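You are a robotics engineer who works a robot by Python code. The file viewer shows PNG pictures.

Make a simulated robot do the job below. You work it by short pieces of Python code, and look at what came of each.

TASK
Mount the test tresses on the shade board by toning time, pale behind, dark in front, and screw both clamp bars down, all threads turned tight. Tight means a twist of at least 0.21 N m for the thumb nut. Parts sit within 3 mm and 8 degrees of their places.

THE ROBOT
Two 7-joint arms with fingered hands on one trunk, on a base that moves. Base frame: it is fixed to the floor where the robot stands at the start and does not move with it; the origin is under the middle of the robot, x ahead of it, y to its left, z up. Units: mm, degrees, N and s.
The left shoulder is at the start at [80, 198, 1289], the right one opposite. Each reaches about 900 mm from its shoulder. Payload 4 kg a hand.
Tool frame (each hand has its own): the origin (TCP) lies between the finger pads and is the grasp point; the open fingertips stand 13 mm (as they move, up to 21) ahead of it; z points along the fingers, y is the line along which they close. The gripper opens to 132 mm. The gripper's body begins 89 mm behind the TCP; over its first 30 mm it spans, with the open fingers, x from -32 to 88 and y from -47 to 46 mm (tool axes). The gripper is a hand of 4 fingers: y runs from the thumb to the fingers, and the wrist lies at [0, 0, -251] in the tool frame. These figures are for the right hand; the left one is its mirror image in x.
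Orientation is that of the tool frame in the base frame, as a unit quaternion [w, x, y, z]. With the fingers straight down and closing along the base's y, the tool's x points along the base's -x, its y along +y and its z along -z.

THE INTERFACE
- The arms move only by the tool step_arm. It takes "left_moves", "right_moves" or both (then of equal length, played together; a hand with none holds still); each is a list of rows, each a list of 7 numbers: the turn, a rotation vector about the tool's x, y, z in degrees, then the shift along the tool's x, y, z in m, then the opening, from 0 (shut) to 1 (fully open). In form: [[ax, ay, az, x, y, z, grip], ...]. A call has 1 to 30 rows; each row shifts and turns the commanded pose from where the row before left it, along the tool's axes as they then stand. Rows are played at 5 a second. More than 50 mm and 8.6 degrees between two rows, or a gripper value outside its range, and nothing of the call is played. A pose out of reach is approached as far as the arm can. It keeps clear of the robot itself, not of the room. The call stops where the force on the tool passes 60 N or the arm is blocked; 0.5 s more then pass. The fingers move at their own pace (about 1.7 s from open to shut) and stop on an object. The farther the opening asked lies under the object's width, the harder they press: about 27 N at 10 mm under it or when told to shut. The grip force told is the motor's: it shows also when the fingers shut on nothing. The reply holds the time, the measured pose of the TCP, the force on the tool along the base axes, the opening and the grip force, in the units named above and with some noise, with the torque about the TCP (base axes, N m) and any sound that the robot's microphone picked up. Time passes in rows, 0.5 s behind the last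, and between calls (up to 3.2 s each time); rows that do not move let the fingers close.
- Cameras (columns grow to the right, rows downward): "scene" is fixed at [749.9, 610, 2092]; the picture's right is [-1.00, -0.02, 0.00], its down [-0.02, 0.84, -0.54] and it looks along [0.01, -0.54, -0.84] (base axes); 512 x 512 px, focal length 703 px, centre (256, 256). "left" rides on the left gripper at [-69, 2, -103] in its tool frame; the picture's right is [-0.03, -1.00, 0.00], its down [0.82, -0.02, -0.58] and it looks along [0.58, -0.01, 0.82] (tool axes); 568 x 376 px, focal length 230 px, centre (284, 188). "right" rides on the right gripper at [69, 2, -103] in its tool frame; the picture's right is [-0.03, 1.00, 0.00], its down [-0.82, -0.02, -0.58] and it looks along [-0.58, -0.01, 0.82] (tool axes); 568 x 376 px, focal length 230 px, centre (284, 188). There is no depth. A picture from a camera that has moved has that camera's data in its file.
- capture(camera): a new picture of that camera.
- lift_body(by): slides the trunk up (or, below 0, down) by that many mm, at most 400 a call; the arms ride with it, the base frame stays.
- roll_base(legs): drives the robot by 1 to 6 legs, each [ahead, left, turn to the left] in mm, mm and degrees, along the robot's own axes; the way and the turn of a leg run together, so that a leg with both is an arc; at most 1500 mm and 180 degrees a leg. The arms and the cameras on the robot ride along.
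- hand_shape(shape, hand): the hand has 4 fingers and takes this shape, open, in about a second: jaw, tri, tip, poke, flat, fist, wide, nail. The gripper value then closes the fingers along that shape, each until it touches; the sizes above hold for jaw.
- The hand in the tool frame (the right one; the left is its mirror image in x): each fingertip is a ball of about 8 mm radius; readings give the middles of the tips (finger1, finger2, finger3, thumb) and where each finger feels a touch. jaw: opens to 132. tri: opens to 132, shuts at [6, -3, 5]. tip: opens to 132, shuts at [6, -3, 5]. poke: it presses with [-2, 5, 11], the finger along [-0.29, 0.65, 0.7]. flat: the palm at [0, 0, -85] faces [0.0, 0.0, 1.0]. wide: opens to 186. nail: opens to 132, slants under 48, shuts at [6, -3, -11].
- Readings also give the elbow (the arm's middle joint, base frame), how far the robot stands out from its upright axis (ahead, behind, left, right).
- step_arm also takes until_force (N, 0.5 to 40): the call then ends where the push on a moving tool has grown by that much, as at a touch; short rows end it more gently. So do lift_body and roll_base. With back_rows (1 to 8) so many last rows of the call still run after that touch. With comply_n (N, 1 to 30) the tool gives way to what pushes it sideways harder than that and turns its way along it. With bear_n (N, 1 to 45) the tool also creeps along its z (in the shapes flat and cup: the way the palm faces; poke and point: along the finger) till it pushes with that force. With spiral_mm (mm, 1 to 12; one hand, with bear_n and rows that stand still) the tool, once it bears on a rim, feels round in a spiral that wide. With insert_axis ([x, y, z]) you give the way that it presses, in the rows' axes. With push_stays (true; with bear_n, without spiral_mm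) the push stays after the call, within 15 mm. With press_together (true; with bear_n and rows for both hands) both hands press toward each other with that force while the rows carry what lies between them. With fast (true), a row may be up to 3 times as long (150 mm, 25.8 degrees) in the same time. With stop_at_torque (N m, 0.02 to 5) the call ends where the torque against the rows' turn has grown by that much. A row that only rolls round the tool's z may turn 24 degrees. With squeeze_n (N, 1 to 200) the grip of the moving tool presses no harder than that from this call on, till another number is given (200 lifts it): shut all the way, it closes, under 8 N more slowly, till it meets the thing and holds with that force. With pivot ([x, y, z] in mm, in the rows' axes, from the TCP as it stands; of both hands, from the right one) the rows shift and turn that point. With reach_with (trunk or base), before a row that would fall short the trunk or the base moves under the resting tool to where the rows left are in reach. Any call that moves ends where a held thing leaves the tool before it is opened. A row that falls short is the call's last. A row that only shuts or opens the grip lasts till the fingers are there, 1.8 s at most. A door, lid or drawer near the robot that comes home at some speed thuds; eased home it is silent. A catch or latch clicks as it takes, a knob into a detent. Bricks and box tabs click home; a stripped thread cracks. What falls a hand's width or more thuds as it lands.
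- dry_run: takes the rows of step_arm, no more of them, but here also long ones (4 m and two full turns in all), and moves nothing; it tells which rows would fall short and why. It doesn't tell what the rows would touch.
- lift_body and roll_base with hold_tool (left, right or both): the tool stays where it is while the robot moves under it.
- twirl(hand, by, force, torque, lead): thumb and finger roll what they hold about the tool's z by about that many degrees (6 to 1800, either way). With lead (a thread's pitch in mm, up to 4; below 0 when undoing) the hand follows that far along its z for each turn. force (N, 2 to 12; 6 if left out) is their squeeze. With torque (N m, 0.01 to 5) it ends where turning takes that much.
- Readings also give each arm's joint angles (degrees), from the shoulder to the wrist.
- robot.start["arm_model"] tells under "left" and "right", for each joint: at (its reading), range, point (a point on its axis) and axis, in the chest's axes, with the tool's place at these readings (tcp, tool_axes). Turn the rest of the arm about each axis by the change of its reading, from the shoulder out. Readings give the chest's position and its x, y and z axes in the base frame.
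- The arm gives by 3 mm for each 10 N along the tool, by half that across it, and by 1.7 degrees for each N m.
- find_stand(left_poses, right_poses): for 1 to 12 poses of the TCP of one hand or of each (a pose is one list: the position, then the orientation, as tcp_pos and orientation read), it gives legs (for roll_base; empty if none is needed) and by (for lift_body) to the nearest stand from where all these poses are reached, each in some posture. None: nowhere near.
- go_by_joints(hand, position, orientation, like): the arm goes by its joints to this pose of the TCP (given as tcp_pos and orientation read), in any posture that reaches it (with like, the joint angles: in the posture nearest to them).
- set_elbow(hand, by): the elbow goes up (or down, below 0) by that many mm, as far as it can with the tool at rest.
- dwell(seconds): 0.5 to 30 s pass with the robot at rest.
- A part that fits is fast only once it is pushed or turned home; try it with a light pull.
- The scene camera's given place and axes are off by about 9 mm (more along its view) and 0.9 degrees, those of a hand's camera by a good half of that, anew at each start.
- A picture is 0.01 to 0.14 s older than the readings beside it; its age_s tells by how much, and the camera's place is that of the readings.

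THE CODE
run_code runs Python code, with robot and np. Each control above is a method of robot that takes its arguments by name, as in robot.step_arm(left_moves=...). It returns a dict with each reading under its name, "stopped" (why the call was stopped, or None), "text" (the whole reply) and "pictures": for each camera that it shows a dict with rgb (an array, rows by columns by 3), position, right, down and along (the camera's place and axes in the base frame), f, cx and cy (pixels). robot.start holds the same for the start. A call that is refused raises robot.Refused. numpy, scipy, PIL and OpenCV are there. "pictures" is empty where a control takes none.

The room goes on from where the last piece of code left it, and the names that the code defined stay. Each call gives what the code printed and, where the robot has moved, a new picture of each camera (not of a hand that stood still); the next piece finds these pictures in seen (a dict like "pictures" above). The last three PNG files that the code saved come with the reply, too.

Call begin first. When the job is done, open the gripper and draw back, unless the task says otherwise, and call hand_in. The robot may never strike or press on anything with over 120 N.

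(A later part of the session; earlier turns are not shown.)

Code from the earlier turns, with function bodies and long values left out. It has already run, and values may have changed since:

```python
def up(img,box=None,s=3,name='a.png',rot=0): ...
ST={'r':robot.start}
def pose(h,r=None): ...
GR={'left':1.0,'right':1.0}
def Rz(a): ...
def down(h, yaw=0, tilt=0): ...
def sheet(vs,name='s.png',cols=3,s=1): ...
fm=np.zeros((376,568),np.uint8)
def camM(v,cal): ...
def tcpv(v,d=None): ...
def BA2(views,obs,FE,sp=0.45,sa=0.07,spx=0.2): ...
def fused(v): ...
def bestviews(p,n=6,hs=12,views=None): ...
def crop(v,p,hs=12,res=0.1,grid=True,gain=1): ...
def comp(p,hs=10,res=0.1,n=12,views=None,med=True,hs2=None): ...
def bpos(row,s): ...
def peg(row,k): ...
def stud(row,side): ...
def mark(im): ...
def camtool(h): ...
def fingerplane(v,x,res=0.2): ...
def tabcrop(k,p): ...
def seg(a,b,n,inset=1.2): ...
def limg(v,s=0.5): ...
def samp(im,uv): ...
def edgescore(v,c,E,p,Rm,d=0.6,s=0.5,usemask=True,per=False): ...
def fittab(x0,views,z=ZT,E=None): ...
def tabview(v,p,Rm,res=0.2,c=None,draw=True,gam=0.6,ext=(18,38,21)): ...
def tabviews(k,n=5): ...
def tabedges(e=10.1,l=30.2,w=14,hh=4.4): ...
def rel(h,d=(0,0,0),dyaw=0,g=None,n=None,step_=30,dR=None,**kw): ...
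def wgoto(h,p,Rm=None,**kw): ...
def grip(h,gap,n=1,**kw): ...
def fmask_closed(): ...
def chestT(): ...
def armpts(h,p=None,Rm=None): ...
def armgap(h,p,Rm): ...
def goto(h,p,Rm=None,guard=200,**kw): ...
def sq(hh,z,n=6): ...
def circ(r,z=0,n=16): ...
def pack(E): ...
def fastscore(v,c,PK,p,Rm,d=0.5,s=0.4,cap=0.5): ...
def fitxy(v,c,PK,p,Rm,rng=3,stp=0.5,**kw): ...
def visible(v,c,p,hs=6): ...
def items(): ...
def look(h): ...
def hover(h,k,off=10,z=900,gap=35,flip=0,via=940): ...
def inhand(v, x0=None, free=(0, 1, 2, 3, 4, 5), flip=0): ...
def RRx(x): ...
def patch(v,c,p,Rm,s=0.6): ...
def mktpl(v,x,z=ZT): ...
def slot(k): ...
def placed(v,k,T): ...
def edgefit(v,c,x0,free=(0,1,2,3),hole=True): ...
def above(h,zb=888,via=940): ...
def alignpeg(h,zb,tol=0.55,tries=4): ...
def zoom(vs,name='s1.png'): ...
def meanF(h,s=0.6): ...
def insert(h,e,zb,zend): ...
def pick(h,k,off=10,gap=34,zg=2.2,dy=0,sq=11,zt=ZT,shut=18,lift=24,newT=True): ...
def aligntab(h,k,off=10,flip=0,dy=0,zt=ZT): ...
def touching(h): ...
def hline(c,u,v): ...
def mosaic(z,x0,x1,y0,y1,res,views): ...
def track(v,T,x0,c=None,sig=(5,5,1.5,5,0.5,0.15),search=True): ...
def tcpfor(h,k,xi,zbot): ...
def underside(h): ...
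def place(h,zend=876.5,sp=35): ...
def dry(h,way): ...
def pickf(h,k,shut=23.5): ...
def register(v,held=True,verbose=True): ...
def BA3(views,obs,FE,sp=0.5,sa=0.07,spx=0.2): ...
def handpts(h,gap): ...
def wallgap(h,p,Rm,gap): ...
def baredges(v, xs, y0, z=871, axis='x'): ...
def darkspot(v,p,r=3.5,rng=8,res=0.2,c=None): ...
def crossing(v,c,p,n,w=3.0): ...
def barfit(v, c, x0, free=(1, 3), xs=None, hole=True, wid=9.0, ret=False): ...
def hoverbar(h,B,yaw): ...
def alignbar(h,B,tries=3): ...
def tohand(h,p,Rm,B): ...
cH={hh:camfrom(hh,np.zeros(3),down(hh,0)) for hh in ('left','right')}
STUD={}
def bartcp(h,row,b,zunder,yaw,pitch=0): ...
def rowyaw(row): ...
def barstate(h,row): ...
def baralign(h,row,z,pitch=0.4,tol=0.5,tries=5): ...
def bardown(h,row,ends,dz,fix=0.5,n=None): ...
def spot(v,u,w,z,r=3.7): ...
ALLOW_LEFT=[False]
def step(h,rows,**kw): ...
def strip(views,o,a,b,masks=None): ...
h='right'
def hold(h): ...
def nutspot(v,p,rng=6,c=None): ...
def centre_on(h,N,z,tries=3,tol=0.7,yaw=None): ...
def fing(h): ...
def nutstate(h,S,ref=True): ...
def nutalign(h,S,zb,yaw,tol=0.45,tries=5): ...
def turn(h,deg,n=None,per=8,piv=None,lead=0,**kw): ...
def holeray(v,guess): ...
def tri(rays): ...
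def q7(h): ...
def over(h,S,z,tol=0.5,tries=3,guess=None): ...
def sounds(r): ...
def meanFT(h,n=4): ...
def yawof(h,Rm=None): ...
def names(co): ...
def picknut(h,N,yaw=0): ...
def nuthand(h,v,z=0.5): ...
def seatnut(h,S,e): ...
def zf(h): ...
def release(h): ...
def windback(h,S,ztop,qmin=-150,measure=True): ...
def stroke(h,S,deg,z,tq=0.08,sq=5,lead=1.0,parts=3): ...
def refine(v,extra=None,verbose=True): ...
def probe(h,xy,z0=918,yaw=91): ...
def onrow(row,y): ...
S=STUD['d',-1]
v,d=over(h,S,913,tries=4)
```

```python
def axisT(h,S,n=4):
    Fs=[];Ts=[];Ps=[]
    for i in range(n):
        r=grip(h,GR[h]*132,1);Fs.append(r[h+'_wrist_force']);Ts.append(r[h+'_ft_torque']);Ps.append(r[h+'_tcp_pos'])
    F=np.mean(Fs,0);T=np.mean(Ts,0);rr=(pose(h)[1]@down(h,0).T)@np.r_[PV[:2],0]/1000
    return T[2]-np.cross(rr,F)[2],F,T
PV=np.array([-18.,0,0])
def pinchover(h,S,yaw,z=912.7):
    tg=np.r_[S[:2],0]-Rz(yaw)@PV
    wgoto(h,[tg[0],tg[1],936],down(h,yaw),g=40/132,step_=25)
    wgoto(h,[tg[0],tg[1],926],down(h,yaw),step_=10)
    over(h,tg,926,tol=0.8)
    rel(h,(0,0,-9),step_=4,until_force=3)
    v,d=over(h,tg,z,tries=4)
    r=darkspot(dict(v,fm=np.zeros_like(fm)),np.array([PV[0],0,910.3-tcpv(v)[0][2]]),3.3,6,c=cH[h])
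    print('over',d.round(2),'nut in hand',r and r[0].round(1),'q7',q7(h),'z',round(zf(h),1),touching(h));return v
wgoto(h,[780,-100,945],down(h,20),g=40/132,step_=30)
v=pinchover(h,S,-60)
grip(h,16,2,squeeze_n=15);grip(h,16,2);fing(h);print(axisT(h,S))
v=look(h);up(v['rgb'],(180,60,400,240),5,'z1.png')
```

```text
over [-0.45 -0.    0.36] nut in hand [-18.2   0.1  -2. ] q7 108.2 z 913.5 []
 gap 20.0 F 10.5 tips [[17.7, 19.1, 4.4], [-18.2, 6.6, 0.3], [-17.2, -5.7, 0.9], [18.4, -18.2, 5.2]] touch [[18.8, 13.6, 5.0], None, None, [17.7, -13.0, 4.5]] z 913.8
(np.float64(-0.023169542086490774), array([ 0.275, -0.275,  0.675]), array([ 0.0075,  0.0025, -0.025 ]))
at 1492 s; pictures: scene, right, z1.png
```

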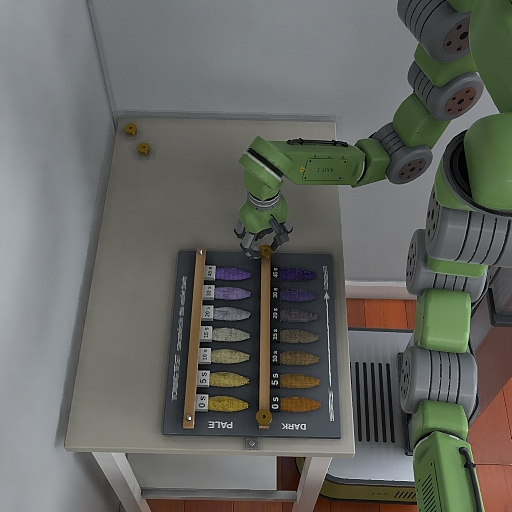

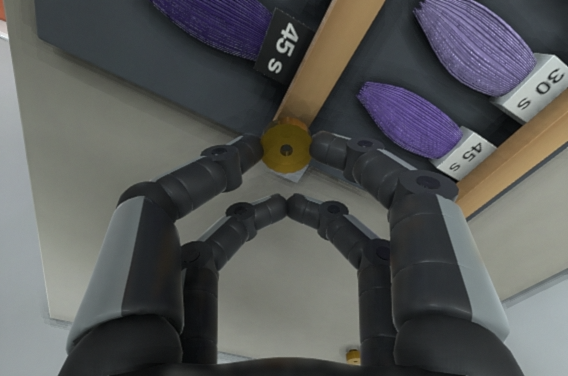

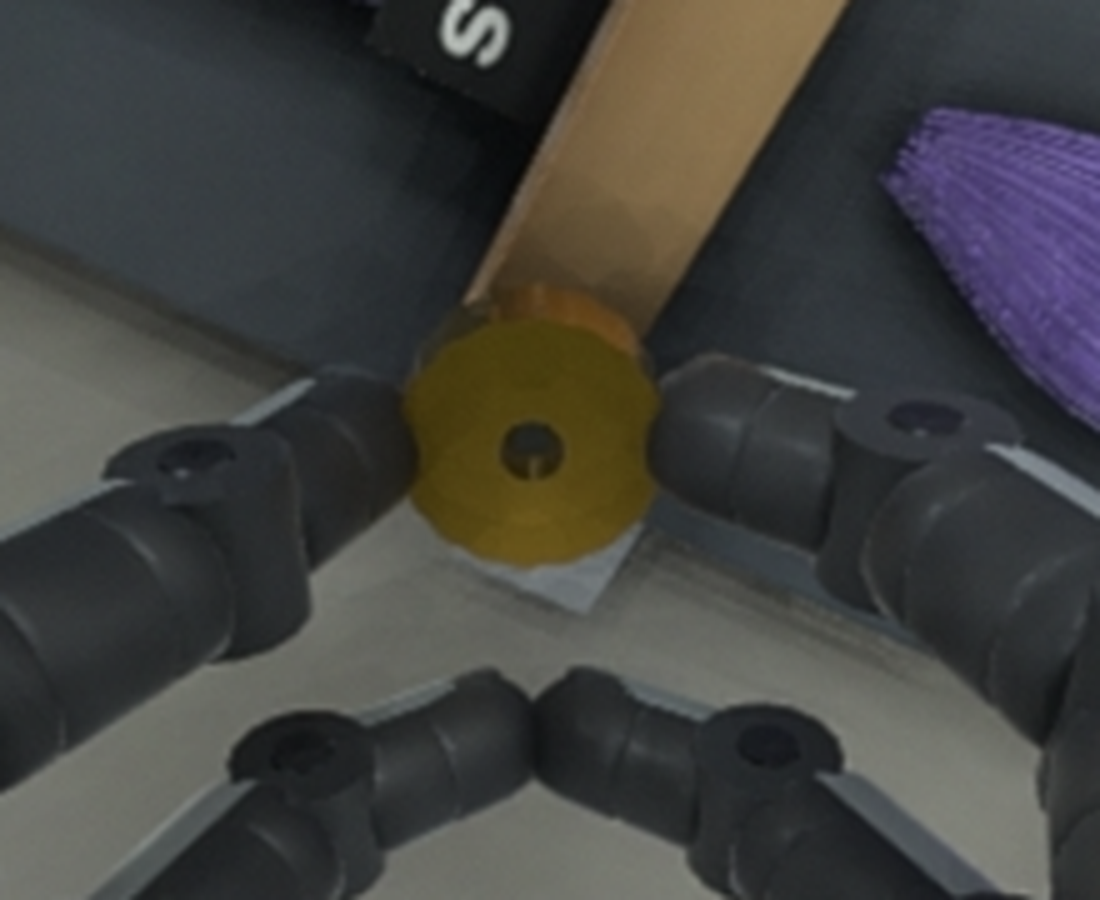

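```python
grip(h,10,2,squeeze_n=20);grip(h,10,2);fing(h)
def pturn(h,S,deg,**kw):
    r=turn(h,deg,per=4 if abs(deg)<=8 else 8,piv=PV,**kw);t,F,T=axisT(h,S,3)
    tc=r.get(h+'_touch') or [None]*4
    print(' yaw',yawof(h).round(1),'Taxis',round(t,3),'Tz',T[2].round(3),'F',F.round(1),'z',round(zf(h),1),'grip',ST['r'][h+'_gripper_force'],tc[0],tc[3],[x for x in tc[1:3] if x],r['stopped'] and r['stopped'][:50]);return t,F
for i in range(10):
    t,F=pturn(h,S,-3 if i<6 else -6)
    if abs(t)>0.45 or np.linalg.norm(F)>10 or zf(h)<911.3: break
v=look(h);up(v['rgb'],(180,60,400,240),5,'z1.png')
```

```text
gap 19.4 F 20.1 tips [[17.7, 19.1, 4.4], [-18.2, 4.4, -0.5], [-18.6, -4.5, 0.2], [18.4, -18.2, 5.2]] touch [[19.4, 13.9, 4.8], None, None, [18.4, -13.5, 5.6]] z 913.6
 yaw -57.2 Taxis -0.054 Tz -0.087 F [1.7 0.8 0.3] z 912.5 grip 20.2 [19.2, 14.9, 4.6] [18.0, -13.5, 4.8] [] None
 yaw -54.5 Taxis -0.065 Tz -0.093 F [1.6 0.4 0.3] z 913.1 grip 20.2 [18.7, 13.9, 5.0] [17.5, -13.1, 5.3] [] None
 yaw -51.5 Taxis -0.023 Tz -0.083 F [2.8 1.9 0.2] z 913.5 grip 20.0 [18.8, 13.9, 4.9] [18.4, -12.9, 5.0] [] None
 yaw -48.2 Taxis -0.029 Tz -0.063 F [1.1 1.6 0.6] z 912.5 grip 20.0 [19.4, 14.3, 4.7] [18.5, -13.7, 4.5] [] None
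 yaw -45.3 Taxis -0.037 Tz -0.06 F [ 1.3  0.5 -0.1] z 913.1 grip 19.7 [19.1, 13.9, 5.6] [18.1, -12.7, 5.2] [] None
 yaw -42.5 Taxis -0.048 Tz -0.11 F [2.8 2.1 0.1] z 913.4 grip 19.5 [18.6, 13.9, 4.7] [17.5, -13.3, 5.2] [] None
 yaw -36.5 Taxis -0.031 Tz -0.11 F [2.9 3.3 0.1] z 914.1 grip 19.9 [19.0, 13.9, 4.5] [17.8, -12.6, 5.0] [] None
 yaw -30.5 Taxis -0.051 Tz -0.087 F [ 2.   1.1 -0. ] z 913.3 grip 19.4 [19.3, 14.7, 5.2] [17.6, -12.7, 5.5] [] None
 yaw -24.1 Taxis -0.034 Tz -0.08 F [ 3.1  1.4 -0.1] z 912.5 grip 20.3 [18.9, 13.9, 5.1] [18.1, -13.4, 5.0] [] None
 yaw -18.3 Taxis 0.017 Tz -0.04 F [2.8 2.4 0.4] z 912.0 grip 19.6 [17.8, 13.8, 4.8] [18.0, -12.7, 3.9] [] None
at 1513 s; pictures: scene, right, z1.png
```

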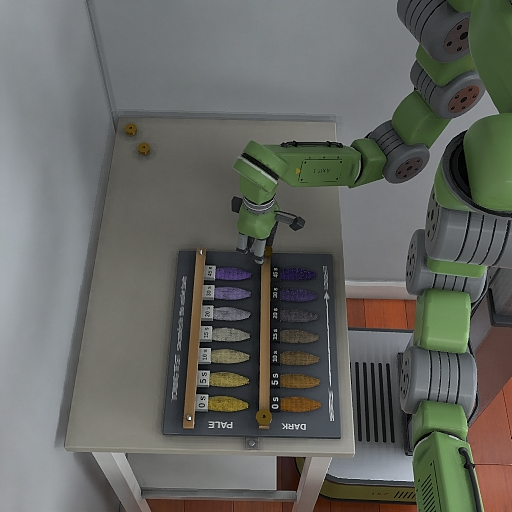

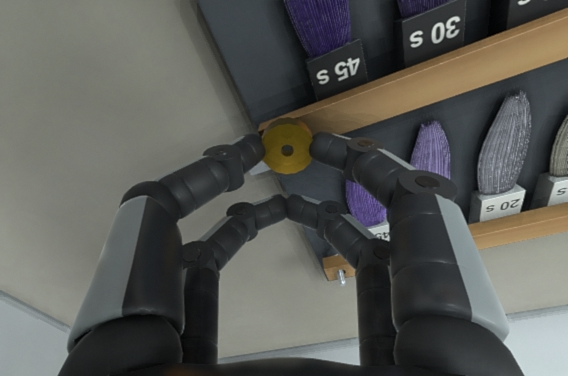

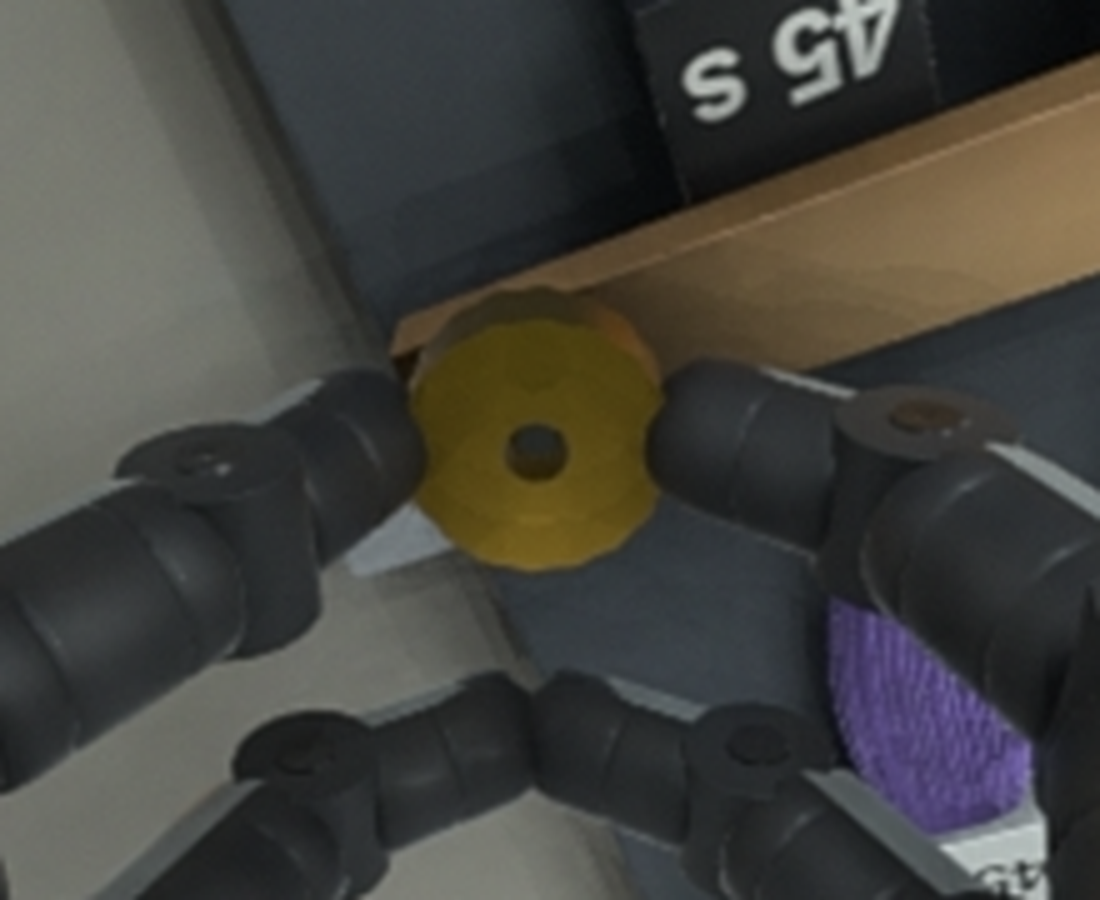

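```python
def release2(h,g=46):
    ALLOW_LEFT[0]=True
    try: grip(h,g,5)
    finally: ALLOW_LEFT[0]=False
    print(touching(h),meanF(h))
release2(h)
rel(h,(0,0,24),step_=8,until_force=4)
grip(h,0,2,squeeze_n=4)
for row,y in [('d',-110),('d',115)]:
    probe(h,onrow(row,y),z0=916)
vs=[]
wgoto(h,[800,110,945],down(h,150),g=60/132,step_=30)
wgoto(h,[800,110,930],down(h,180),step_=30);v=look(h);refine(v);vs.append(v)
wgoto(h,[800,-110,930],down(h,180),step_=30);v=look(h);refine(v);vs.append(v)
sheet(vs,'z1.png',1,2.5)
```

```text
[] [-0.07 -0.01 -0.39]
STOPPED stopped in row 1 (right hand): the force on the tool changed by as much as was asked; the commanded pose now lies on the row's line, as far along as the tool got
[ 738. -110.] tcp 911.1 912.1 F [ 0.2  -0.41  1.91] []
[734. 115.] tcp 911.9 911.3 F [ 0.   -0.22  0.93] []
  refine [ 0.6  -0.42  0.34 -0.01 -0.    0.12] ['p0', 'p10', 'p15', 'p5', 'w1'] res 0.05
  refine [-0.86  0.04 -0.04 -0.01  0.01 -0.07] ['p15', 'p20', 'p30', 'p45'] res 0.04
at 1544 s; pictures: scene, right, z1.png
```

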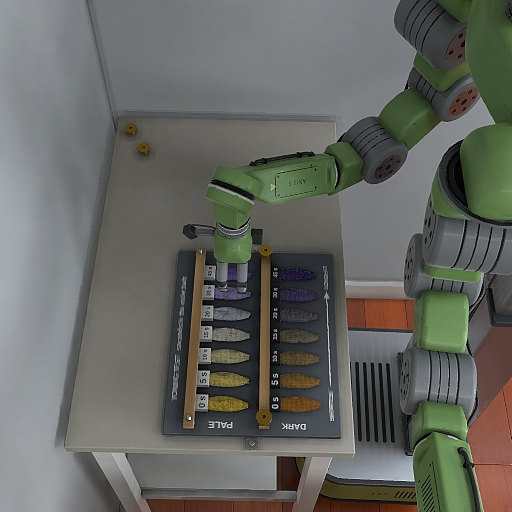

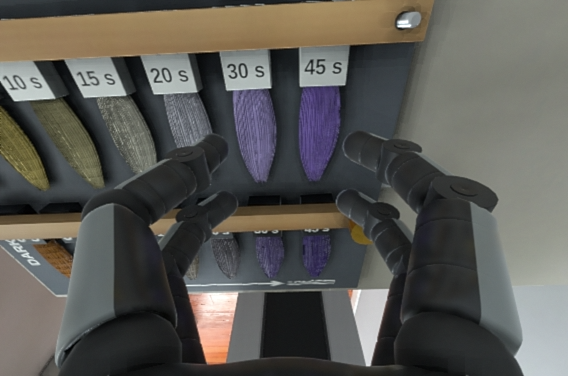

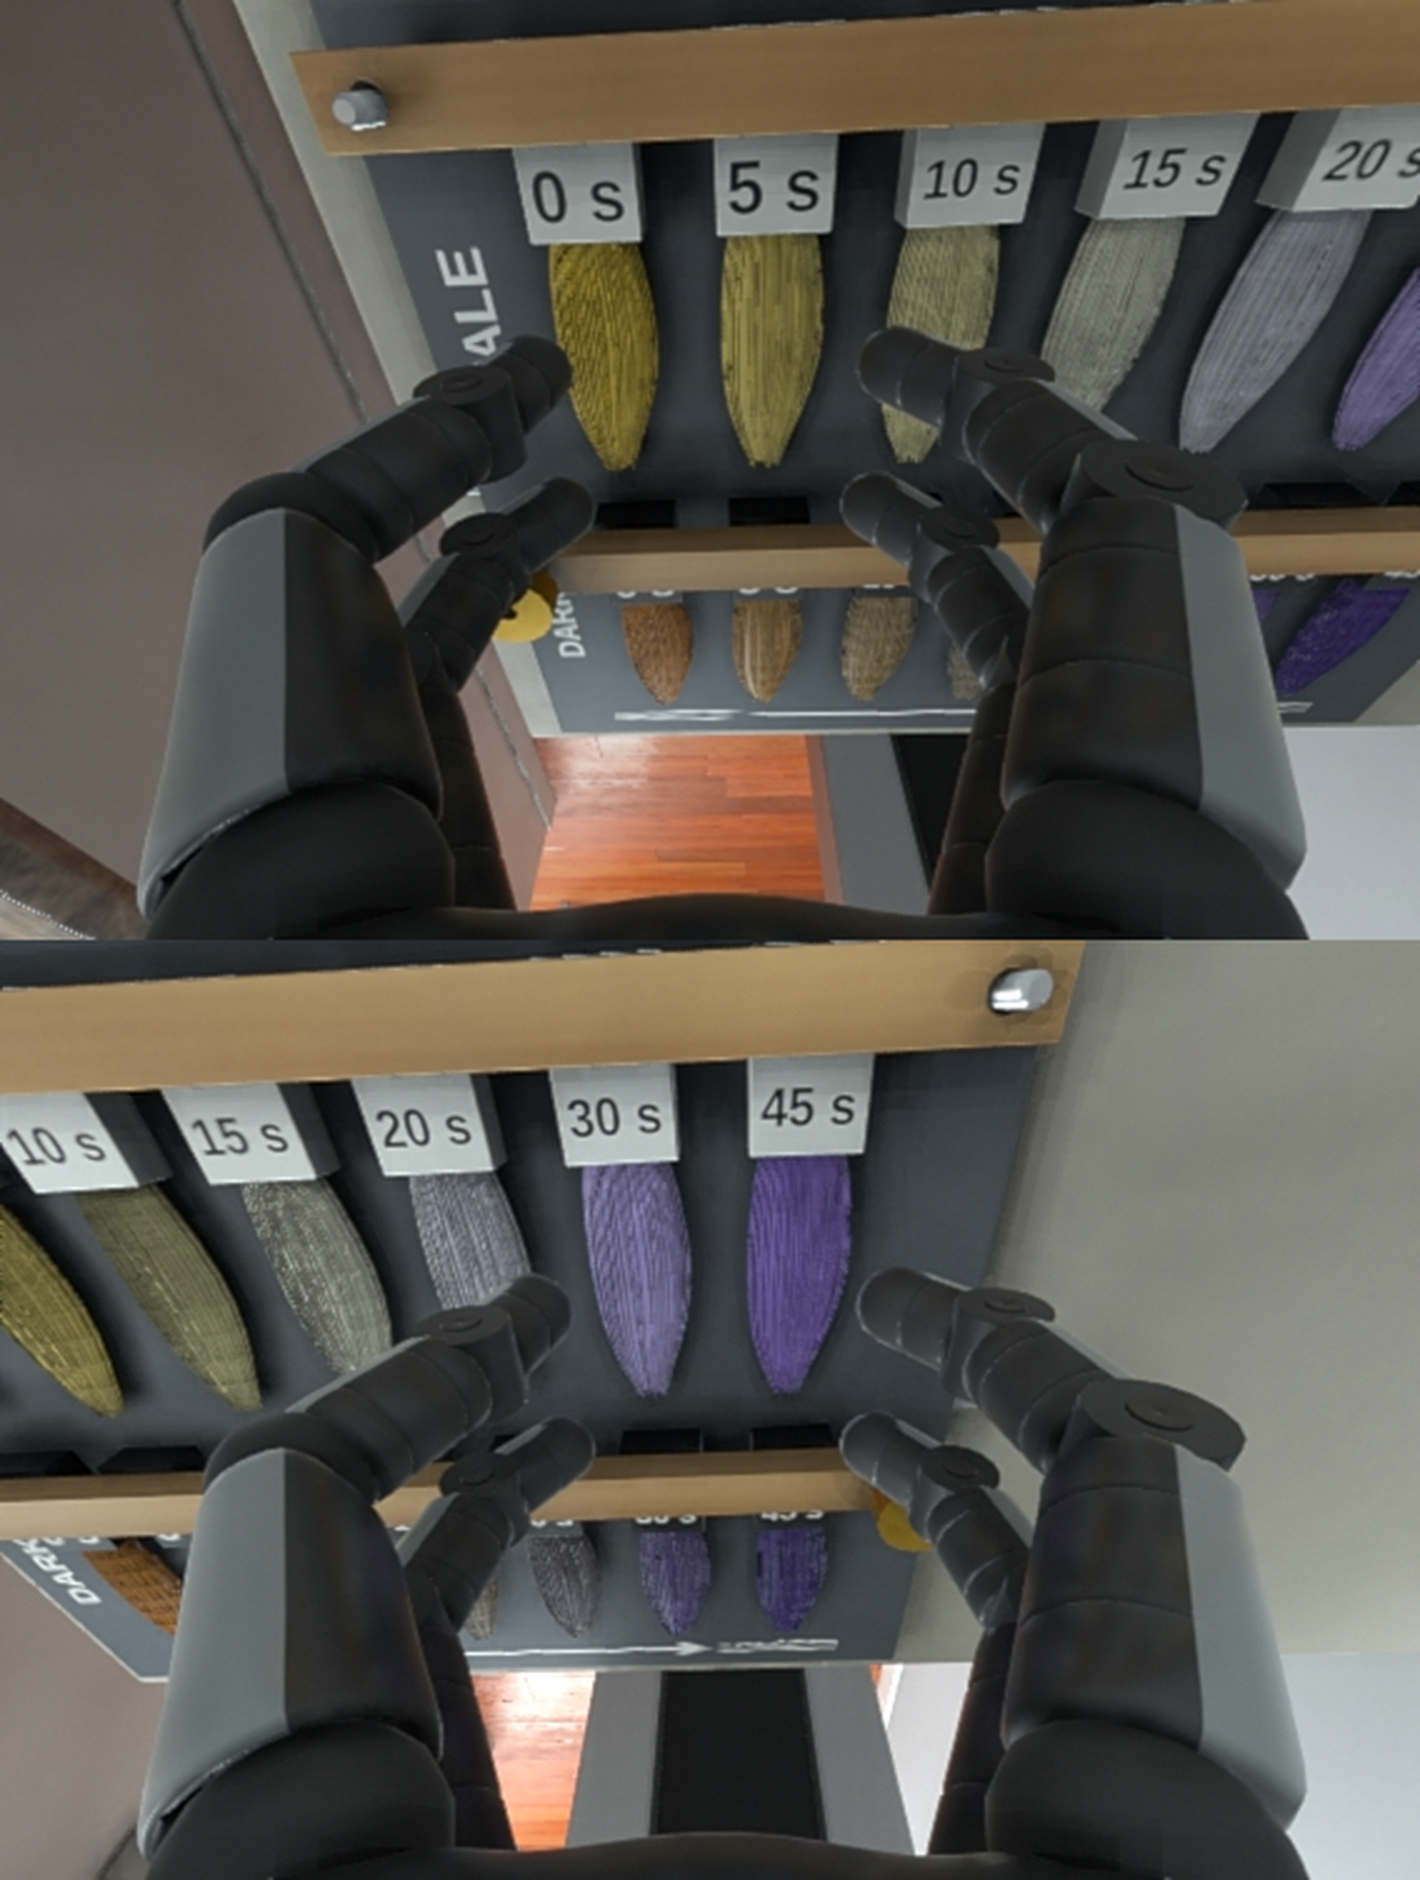

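```python
S=STUD['d',-1]
wgoto(h,[790,-140,945],down(h,90),g=28/132,step_=30)
wgoto(h,[S[0],S[1],935],down(h,-20),step_=30)
over(h,S,920);v,d=over(h,S,913.3,tries=4)
grip(h,0,2,squeeze_n=5);grip(h,0,1);fing(h)
for i in range(3):
    r=turn(h,-60,per=12,lead=1,stop_at_torque=0.15);print(r['stopped'],yawof(h).round(1),round(zf(h),1),r[h+'_wrist_force'],r[h+'_ft_torque'])
    if r['stopped'] or zf(h)<911.3: break
release(h)
rel(h,(0,0,24),step_=8,until_force=4)
wgoto(h,[780,-100,945],down(h,90),g=0,step_=30)
for row,y in [('d',-110),('d',115)]:
    probe(h,onrow(row,y),z0=915)
```

```text
gap 0.0 F 3.9 tips [[18.5, 8.2, 5.3], [-18.2, 8.1, 5.0], [-18.2, -6.6, 5.5], [19.2, -5.3, 5.6]] touch [[14.2, 3.9, 5.3], [-12.5, 5.2, 5.1], [-13.1, -4.5, 4.9], [14.3, -3.1, 6.3]] z 913.2
None 40.2 912.8 [1.6, 0.4, -0.5] [0.01, -0.03, -0.02]
None 100.7 911.4 [1.8, 3.8, 0.8] [0.0, -0.02, -0.02]
None 160.0 911.6 [-1.9, 0.7, 0.5] [-0.01, -0.01, -0.06]
STOPPED stopped in row 1 (right hand): the force on the tool changed by as much as was asked; the commanded pose now lies on the row's line, as far along as the tool got
[ 738. -110.] tcp 910.3 910.0 F [0.01 0.52 1.32] []
STOPPED stopped in row 1 (right hand): the force on the tool changed by as much as was asked; the commanded pose now lies on the row's line, as far along as the tool got
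[734. 115.] tcp 910.2 909.8 F [-0.09 -0.41  0.9 ] []
at 1587 s; pictures: scene, right
```

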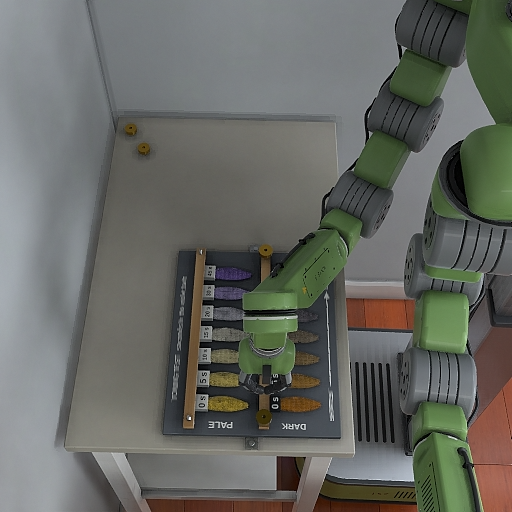

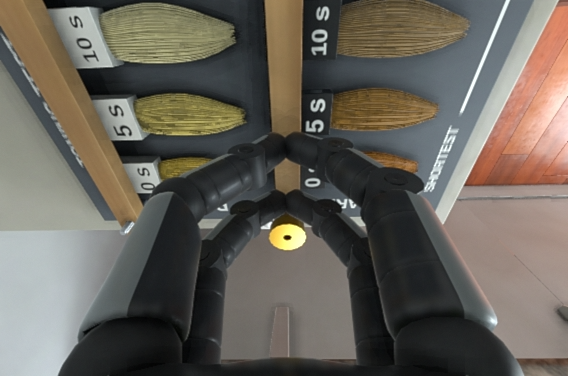

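```python
def stroke(h,S,z,qmax=158,tq=0.08,sq=5,part=75,maxdeg=999):
    v,d=over(h,S,z,tries=4)
    grip(h,0,2,squeeze_n=sq);grip(h,0,1);done=0;y0=yawof(h);log=[];why=None
    while q7(h)<qmax-15 and done<maxdeg-5:
        if zf(h)<911.0: why='low';break
        deg=min(part,qmax-q7(h),maxdeg-done);k=int(np.ceil(deg/12.5))
        dz=np.clip((zf(h)-z)*0.5,-1,0.4) if zf(h)>912.6 or zf(h)<z else 0
        r=step(h,[[0,0,deg/k,0,0,dz/k/1000,GR[h]]]*k,stop_at_torque=tq)
        y1=yawof(h);done+=(y0-y1+90)%360-90;y0=y1;tc=[t for t in (r.get(h+'_touch') or []) if t]
        log.append('%d z%.1f Fz%.1f T%.2f n%d'%(done,zf(h),r[h+'_wrist_force'][2],r[h+'_ft_torque'][2],len(tc)))
        if r['stopped'] or r[h+'_ft_torque'][2]>0.09:
            F,T=meanFT(h,3);log.append('(mean T %.3f)'%T[2])
            if T[2]>0.07: why='torque';break
        if any(t[2]>10 for t in tc): why='low';break
    print('  ',why,' | '.join(log));return done,why
def windback(h,S,ztop,qmin=-150,measure=True):
    over(h,S,918,tol=1.2,tries=2);assert zf(h)>915.5
    k=3;rays=[]
    for i in range(k+1):
        if measure:
            v=look(h);refine(v,verbose=False);rays.append(holeray(v,[S[0],S[1],ztop]))
        if i==k: break
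        r=turn(h,-(q7(h)-qmin)/(k-i),per=18,stop_at_torque=0.25);assert not r['stopped'];assert zf(h)>914
    if not measure: return None
    x,res=tri([r for r in rays if r is not None]);print(' nut top',x.round(2),res.round(2),'yaw',yawof(h).round(),'q7',q7(h));return x
S=STUD['d',1];TOT={('d',1):135}
wgoto(h,[S[0],S[1],936],down(h,60),g=28/132,step_=25)
over(h,S,926);x=windback(h,S,914)
for k in range(3):
    done,why=stroke(h,S,max(x[2]-0.3,913.2));TOT['d',1]+=done
    release(h);x=windback(h,S,x[2]-0.8)
    if why: break
print(TOT)
```

```text
nut top [732.77 176.66 914.21] [0.15 0.16 0.43 0.18] yaw -101.0 q7 -148.1
   None 75 z914.4 Fz-0.5 T0.02 n3 | 150 z914.3 Fz0.0 T0.00 n3 | 225 z914.4 Fz0.6 T0.01 n3 | 299 z914.2 Fz-0.2 T0.05 n3
 nut top [732.69 176.45 913.21] [0.39 0.21 0.1  0.2 ] yaw -101.0 q7 -148.1
   None 74 z912.8 Fz-0.7 T0.05 n4 | 149 z912.5 Fz-0.1 T0.02 n3 | 224 z913.4 Fz0.2 T0.03 n3 | 299 z913.6 Fz-0.4 T0.01 n3
 nut top [732.74 176.53 912.47] [0.17 0.1  0.02 0.13] yaw -100.0 q7 -148.2
   None 75 z912.0 Fz0.5 T0.03 n4 | 150 z912.1 Fz-1.1 T0.05 n4 | 225 z913.8 Fz0.1 T0.07 n4 | 300 z913.6 Fz-0.2 T0.03 n4
 nut top [732.73 176.48 911.74] [0.19 0.11 0.05 0.15] yaw -101.0 q7 -147.8
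{('d', 1): np.float64(1035.2505753513738)}
at 1662 s; pictures: scene, right
```

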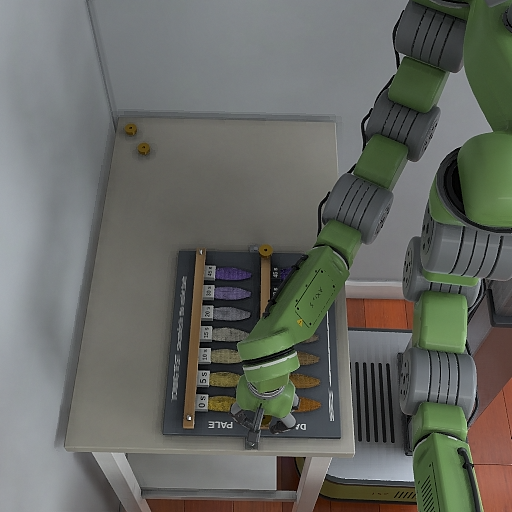

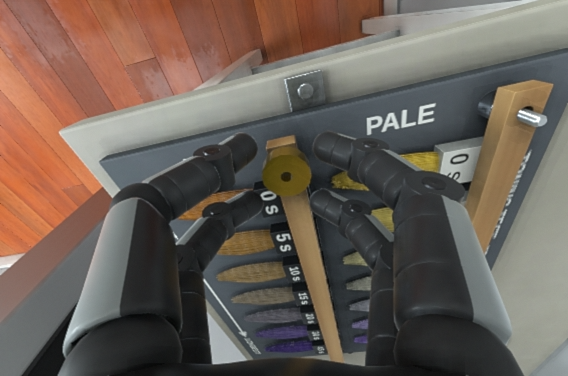

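```python
print(ST['r']['chest position'])
done,why=stroke(h,S,913.2,part=50);TOT['d',1]+=done
release(h);x=windback(h,S,x[2]-0.8)
if not why:
    done,why=stroke(h,S,913.2,part=20,maxdeg=200);TOT['d',1]+=done
print(TOT,why,meanFT(h))
```

```text
[403.4, -117.5, 1360.5]
   None 49 z913.0 Fz-0.6 T-0.01 n4 | 99 z913.2 Fz-2.3 T0.01 n4 | 150 z913.5 Fz-2.1 T0.04 n4 | 199 z914.9 Fz-3.4 T0.02 n4 | 250 z914.5 Fz-1.5 T0.00 n3 | 300 z914.4 Fz0.6 T0.03 n4
 nut top [732.78 176.51 910.85] [0.15 0.04 0.06 0.14] yaw -101.0 q7 -146.8
   torque 19 z912.9 Fz-0.2 T0.04 n4 | 39 z912.8 Fz0.0 T0.04 n4 | 59 z914.5 Fz-0.3 T0.03 n4 | 79 z914.6 Fz-0.3 T0.05 n4 | 99 z914.7 Fz-0.7 T0.02 n4 | 119 z914.6 Fz0.2 T0.09 n3 | 139 z912.4 Fz-0.4 T0.07 n3 | 159 z912.4 Fz0.0 T0.09 n4 | 179 z912.6 Fz-1.0 T0.14 n3 | (mean T 0.133)
{('d', 1): np.float64(1515.0733124935887)} torque (array([ 2.8 , -0.48,  0.4 ]), array([ 0.   , -0.022,  0.092]))
at 1700 s; pictures: scene, right
```

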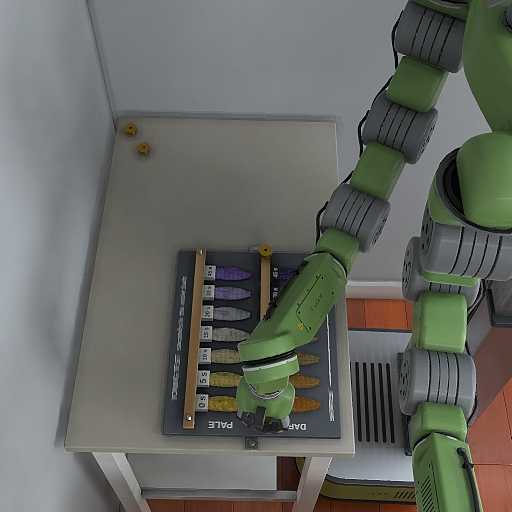

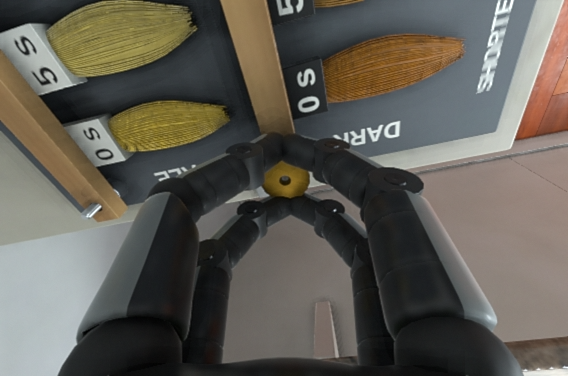

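```python
release(h);rel(h,(0,0,26),step_=9,until_force=4)
S=STUD['d',-1]
wgoto(h,[770,-80,945],down(h,120),step_=30)
wgoto(h,[S[0],S[1],936],down(h,160),step_=25)
over(h,S,926);x=windback(h,S,911)
done,why=stroke(h,S,913.2,part=25)
print(done,why,meanFT(h),q7(h))
```

```text
nut top [ 740.03 -172.94  911.31] [0.09 0.4  0.6  0.29] yaw -141.0 q7 -148.2
   torque 24 z912.9 Fz-1.0 T0.03 n2 | 49 z913.0 Fz0.1 T0.04 n2 | 75 z913.1 Fz0.9 T0.05 n4 | 100 z913.2 Fz0.4 T0.07 n4 | 124 z913.1 Fz0.1 T0.12 n3 | (mean T 0.093)
124.84873192929452 torque (array([-2.1 ,  3.72,  0.1 ]), array([0.032, 0.017, 0.082])) -34.0
at 1727 s; pictures: scene, right
```

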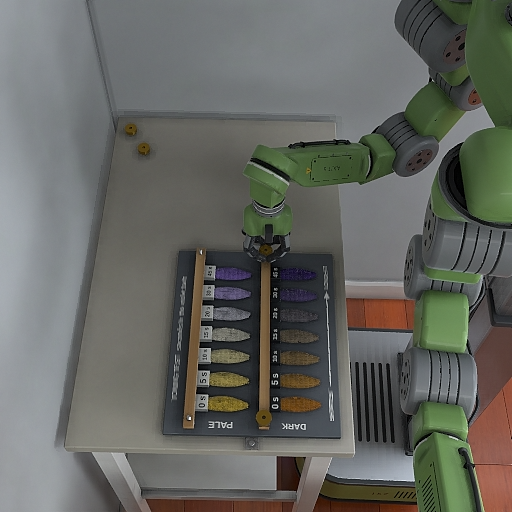

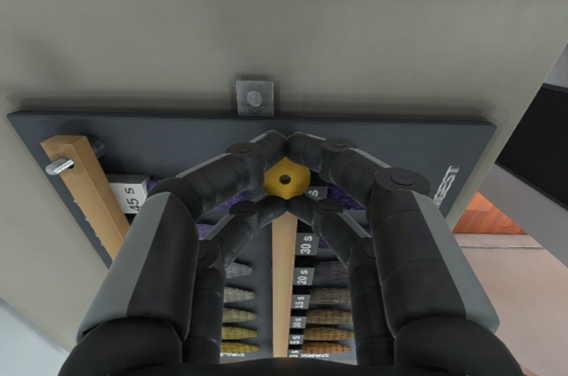

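```python
def tighten(h,S,yaw,target=0.30,maxdeg=170,sq=22):
    v=pinchover(h,S,yaw,z=913.0)
    assert not touching(h)
    grip(h,10,2,squeeze_n=sq);grip(h,10,2);fing(h)
    t,F,T=axisT(h,S);print(' start',round(t,3),F.round(1));y0=yawof(h);done=0;log=[]
    while done<maxdeg and q7(h)<160:
        t,F=pturn(h,S,12 if t<0.17 else (8 if t<0.25 else 5));y1=yawof(h);done+=(y0-y1+90)%360-90;y0=y1;log.append((done,t))
        tc=ST['r'].get(h+'_touch') or [None]*4
        if t>target or np.linalg.norm(F)>12 or zf(h)<911.2 or tc[0] is None or tc[3] is None or abs(tc[0][0]-tc[3][0])>9: break
    print(' turned',round(done),'final',round(axisT(h,S,6)[0],3));return log
release(h);rel(h,(0,0,24),step_=8,until_force=4)
log=tighten(h,S,60)
v=look(h);up(v['rgb'],(180,60,400,240),5,'z1.png')
```

```text
over [ 0.15 -0.38 -0.23] nut in hand [-17.8  -0.2  -2.9] q7 1.4 z 913.9 []
 gap 19.0 F 22.1 tips [[18.3, 18.1, 4.7], [-19.0, 5.3, 0.2], [-17.9, -4.8, 0.4], [17.4, -18.4, 4.6]] touch [[18.2, 14.1, 5.0], None, None, [19.1, -13.5, 4.3]] z 913.8
 start 0.022 [ 0.4 -3.  -0.2]
 yaw 48.0 Taxis 0.128 Tz 0.173 F [ 0.7 -3.   0.3] z 913.3 grip 22.2 [18.1, 13.4, 4.8] [18.5, -12.8, 5.2] [] None
 yaw 35.9 Taxis 0.091 Tz 0.143 F [ 0.8 -3.   0.2] z 913.9 grip 22.0 [18.1, 13.6, 5.3] [18.3, -13.4, 4.3] [] None
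 yaw 24.2 Taxis 0.144 Tz 0.197 F [ 0.1 -3.1 -0.2] z 914.0 grip 22.0 [18.1, 14.4, 4.8] [17.8, -13.7, 5.3] [] None
 yaw 12.3 Taxis 0.148 Tz 0.213 F [ 0.  -3.7 -0.1] z 915.3 grip 21.7 [17.7, 13.9, 4.5] [18.6, -12.6, 5.2] [] None
 yaw 0.7 Taxis 0.203 Tz 0.233 F [ 0.1 -1.7 -0.1] z 913.2 grip 22.2 [17.9, 13.7, 5.2] [19.5, -12.7, 3.9] [] None
 yaw -7.5 Taxis 0.176 Tz 0.243 F [-0.7 -3.7  0.3] z 913.8 grip 21.8 [17.5, 13.9, 5.1] [19.0, -13.6, 4.8] [] None
 yaw -15.6 Taxis 0.219 Tz 0.273 F [-0.2 -3.1  0.4] z 913.7 grip 21.7 [18.2, 14.3, 4.7] [19.2, -15.1, 5.7] [] None
 yaw -23.7 Taxis 0.228 Tz 0.253 F [-0.2 -1.5  0.3] z 912.7 grip 21.4 [17.9, 14.3, 5.4] [18.3, -12.8, 4.8] [] None
 yaw -31.4 Taxis 0.26 Tz 0.323 F [-0.4 -3.9 -1.1] z 912.9 grip 21.6 [18.2, 13.8, 5.1] [19.2, -14.1, 5.1] [] None
 yaw -36.5 Taxis 0.243 Tz 0.313 F [-1.9 -3.5 -0.2] z 913.2 grip 21.3 [18.2, 13.1, 5.5] [19.3, -13.7, 5.1] [] None
 yaw -44.2 Taxis 0.281 Tz 0.313 F [-2.2 -0.4  0.1] z 913.7 grip 21.8 [17.6, 14.9, 4.3] [18.8, -14.0, 4.3] [] None
 yaw -49.5 Taxis 0.115 Tz 0.15 F [-3.9  1.6 -0.3] z 913.4 grip 22.0 [17.0, 14.0, 5.3] [18.7, -13.6, 5.1] [] None
 yaw -61.4 Taxis 0.2 Tz 0.237 F [-3.8  2.7  0.1] z 913.2 grip 21.6 [18.2, 14.3, 6.0] [17.9, -12.8, 5.6] [] None
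 yaw -69.2 Taxis 0.271 Tz 0.313 F [-2.6  0.2  0.3] z 914.7 grip 22.0 [17.9, 13.3, 4.4] [18.6, -12.5, 5.3] [] None
 yaw -74.3 Taxis 0.284 Tz 0.33 F [-2.4 -0.9 -0.6] z 913.4 grip 22.2 [18.3, 14.5, 5.4] [19.1, -13.4, 4.8] [] None
 yaw -79.3 Taxis 0.303 Tz 0.347 F [-2.5  0.  -0.7] z 914.3 grip 22.0 [17.5, 14.7, 5.3] [19.3, -13.7, 5.4] [] None
 turned 140 final 0.265
at 1792 s; pictures: scene, right, z1.png
```

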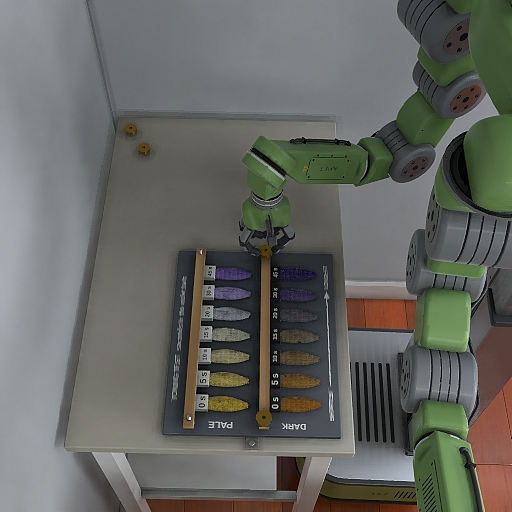

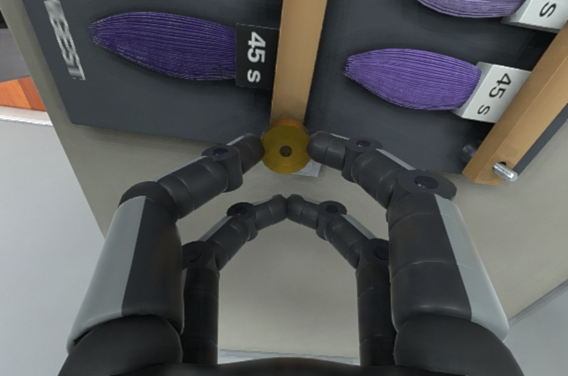

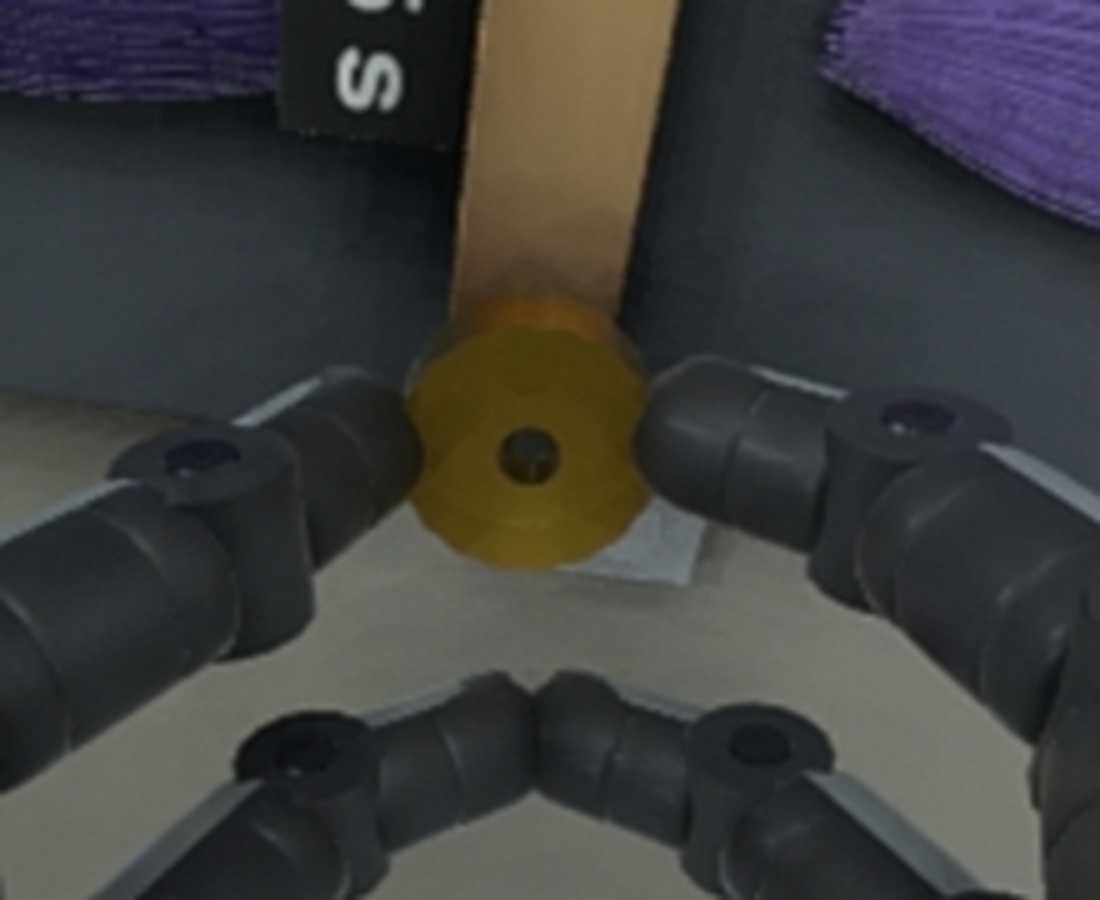

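```python
release2(h);assert not touching(h)
rel(h,(0,0,24),step_=8,until_force=4)
wgoto(h,[780,-140,945],down(h,0),step_=30)
wgoto(h,[780,60,945],down(h,90),step_=30)
wgoto(h,[760,140,945],down(h,160),step_=30)
S=STUD['d',1]
log=tighten(h,S,160,target=0.285,sq=25)
v=look(h);up(v['rgb'],(180,60,400,240),5,'z1.png')
```

```text
[] [ 0.06  0.16 -0.12]
over [ 0.17 -0.19 -0.34] nut in hand [-18.5   0.2  -3. ] q7 -44.4 z 913.1 []
 gap 16.4 F 17.6 tips [[18.3, 19.5, 4.5], [-17.8, 5.4, 1.5], [-18.2, -4.7, 0.8], [19.1, -16.8, 4.9]] touch [[18.1, 14.8, 4.3], None, None, [18.6, -13.7, 3.7]] z 913.0
 start 0.059 [0.9 1.6 0.2]
 yaw 148.1 Taxis 0.089 Tz 0.113 F [-1.8  2.7 -0.6] z 913.5 grip 17.0 [20.2, 15.2, 4.6] [18.6, -12.2, 5.9] [] None
 yaw 136.1 Taxis 0.121 Tz 0.13 F [-1.9  2.5  1.5] z 912.8 grip 16.5 [18.4, 14.7, 5.2] [18.3, -13.2, 6.4] [] None
 yaw 124.3 Taxis 0.224 Tz 0.253 F [0.5 2.2 2.1] z 912.0 grip 16.3 [18.1, 15.0, 4.9] [19.3, -13.3, 7.0] [] None
 yaw 116.2 Taxis 0.253 Tz 0.273 F [0.9 0.8 2.2] z 911.2 grip 16.2 [18.3, 14.9, 5.3] [19.3, -12.6, 6.2] [] None
 turned 44 final 0.238
at 1829 s; pictures: scene, right, z1.png
```

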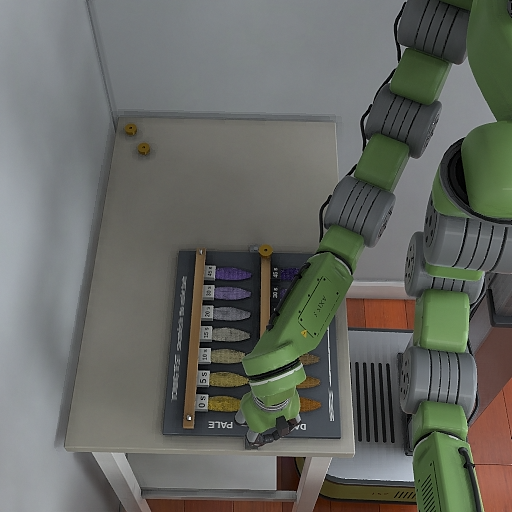

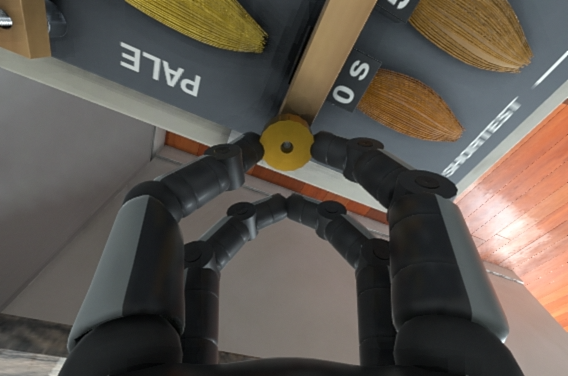

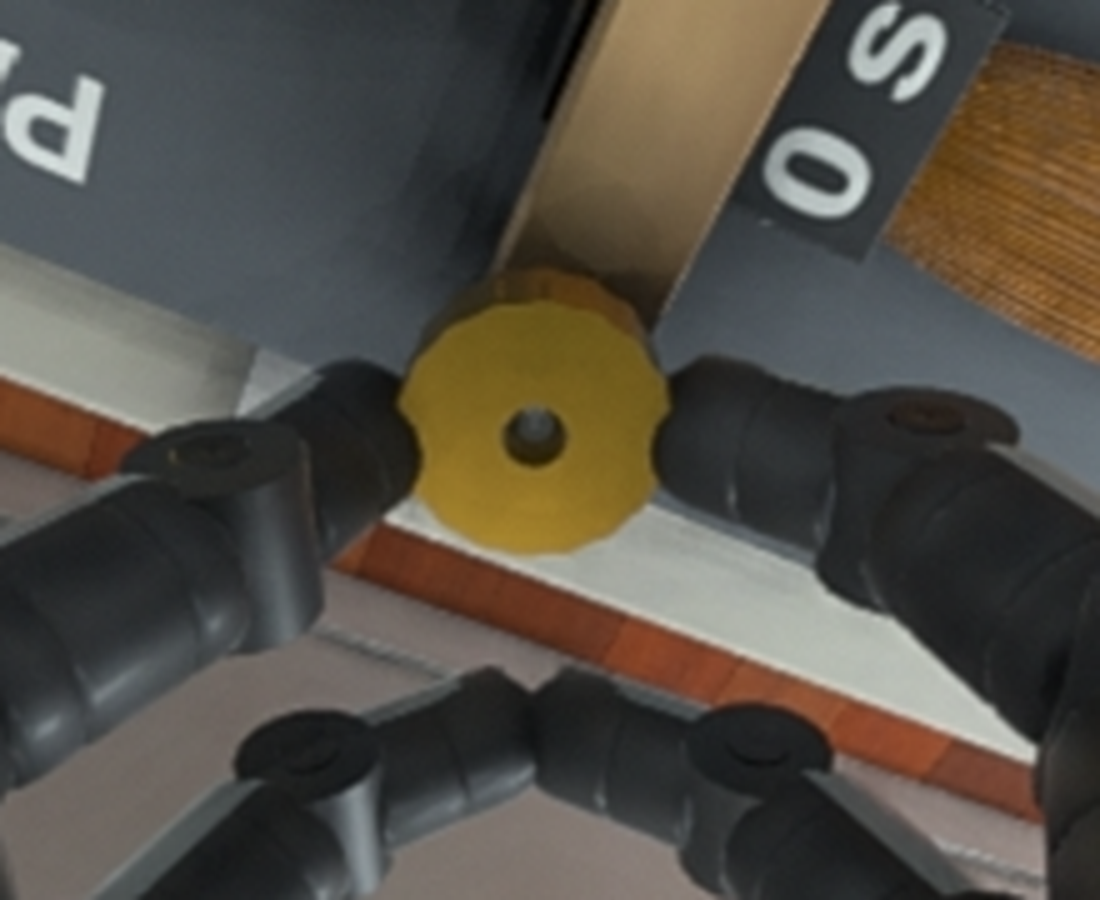

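```python
def pturn(h,S,deg,zt=913.3):
    k=int(np.ceil(abs(deg)/(4 if abs(deg)<=8 else 6)));dz=float(np.clip(0.6*(zf(h)-zt),-0.9,0.3))
    r=step(h,[[0,0,deg/k,0,0,dz/k/1000,GR[h]]]*k,pivot=[-PV[0],PV[1],0],stop_at_torque=0.3);t,F,T=axisT(h,S,3)
    tc=ST['r'].get(h+'_touch') or [None]*4
    print(' yaw',yawof(h).round(1),'Taxis',round(t,3),'Tz',T[2].round(3),'F',F.round(1),'z',round(zf(h),1),'grip',ST['r'][h+'_gripper_force'],tc[0],tc[3],[x for x in tc[1:3] if x],r['stopped'] and r['stopped'][:50]);return t,F
def tighten(h,S,yaw,target=0.29,maxdeg=170,sq=25):
    v=pinchover(h,S,yaw,z=913.2)
    assert not touching(h)
    grip(h,2,2,squeeze_n=sq);grip(h,2,2);fing(h)
    t,F,T=axisT(h,S);print(' start',round(t,3),F.round(1));y0=yawof(h);done=0;log=[]
    while done<maxdeg and q7(h)<160:
        t,F=pturn(h,S,12 if t<0.17 else (8 if t<0.25 else 5));y1=yawof(h);done+=(y0-y1+90)%360-90;y0=y1;log.append((done,t))
        tc=ST['r'].get(h+'_touch') or [None]*4
        if t>target or np.linalg.norm(F)>12 or zf(h)<911.4 or tc[0] is None or tc[3] is None or abs(tc[0][0]-tc[3][0])>9: break
    print(' turned',round(done),'final',round(axisT(h,S,6)[0],3));return log
release2(h);assert not touching(h)
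rel(h,(0,0,24),step_=8,until_force=4)
log=tighten(h,S,150,target=0.29)
v=look(h);up(v['rgb'],(180,60,400,240),5,'z1.png')
```

```text
[] [-0.05  0.05 -0.03]
over [-0.72 -0.97 -0.07] nut in hand [-17.7   0.   -3. ] q7 -35.2 z 913.2 []
 gap 16.7 F 24.7 tips [[17.9, 18.5, 4.3], [-17.7, 4.6, 3.8], [-17.9, -3.5, 4.1], [18.1, -18.3, 3.9]] touch [[17.7, 13.5, 4.3], None, None, [18.4, -13.4, 3.4]] z 912.8
 start 0.024 [ 0.2  1.9 -0.2]
 yaw 138.2 Taxis 0.275 Tz 0.277 F [ 1.  -0.7 -1.7] z 914.1 grip 25.2 [18.2, 14.0, 4.2] [19.0, -13.6, 3.9] [] None
 yaw 133.3 Taxis 0.259 Tz 0.287 F [ 1.5  0.6 -0.1] z 913.2 grip 25.0 [17.4, 14.1, 4.1] [18.7, -13.1, 4.2] [] None
 yaw 127.9 Taxis 0.215 Tz 0.223 F [ 1.9 -1.7 -0.3] z 912.3 grip 25.5 [16.8, 13.8, 3.3] [18.4, -13.0, 3.8] [] None
 yaw 120.3 Taxis 0.258 Tz 0.247 F [ 3.6 -7.4 -0.2] z 913.5 grip 24.9 [16.9, 14.1, 3.7] [17.9, -12.7, 4.6] [] None
 yaw 114.8 Taxis 0.109 Tz 0.103 F [ 1.7 -4.5 -0.3] z 912.8 grip 25.5 [19.2, 13.8, 4.7] [17.7, -13.4, 3.8] [] None
 yaw 103.3 Taxis 0.274 Tz 0.287 F [ 1.  -1.2 -0.9] z 914.0 grip 24.9 [18.2, 14.0, 3.6] [18.2, -13.4, 4.6] [] None
 yaw 98.3 Taxis 0.304 Tz 0.3 F [-0.  -1.2 -1.4] z 913.4 grip 24.7 [18.0, 13.9, 4.3] [17.3, -12.6, 4.6] [] None
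 turned 51 final 0.306
at 1870 s; pictures: scene, right, z1.png
```

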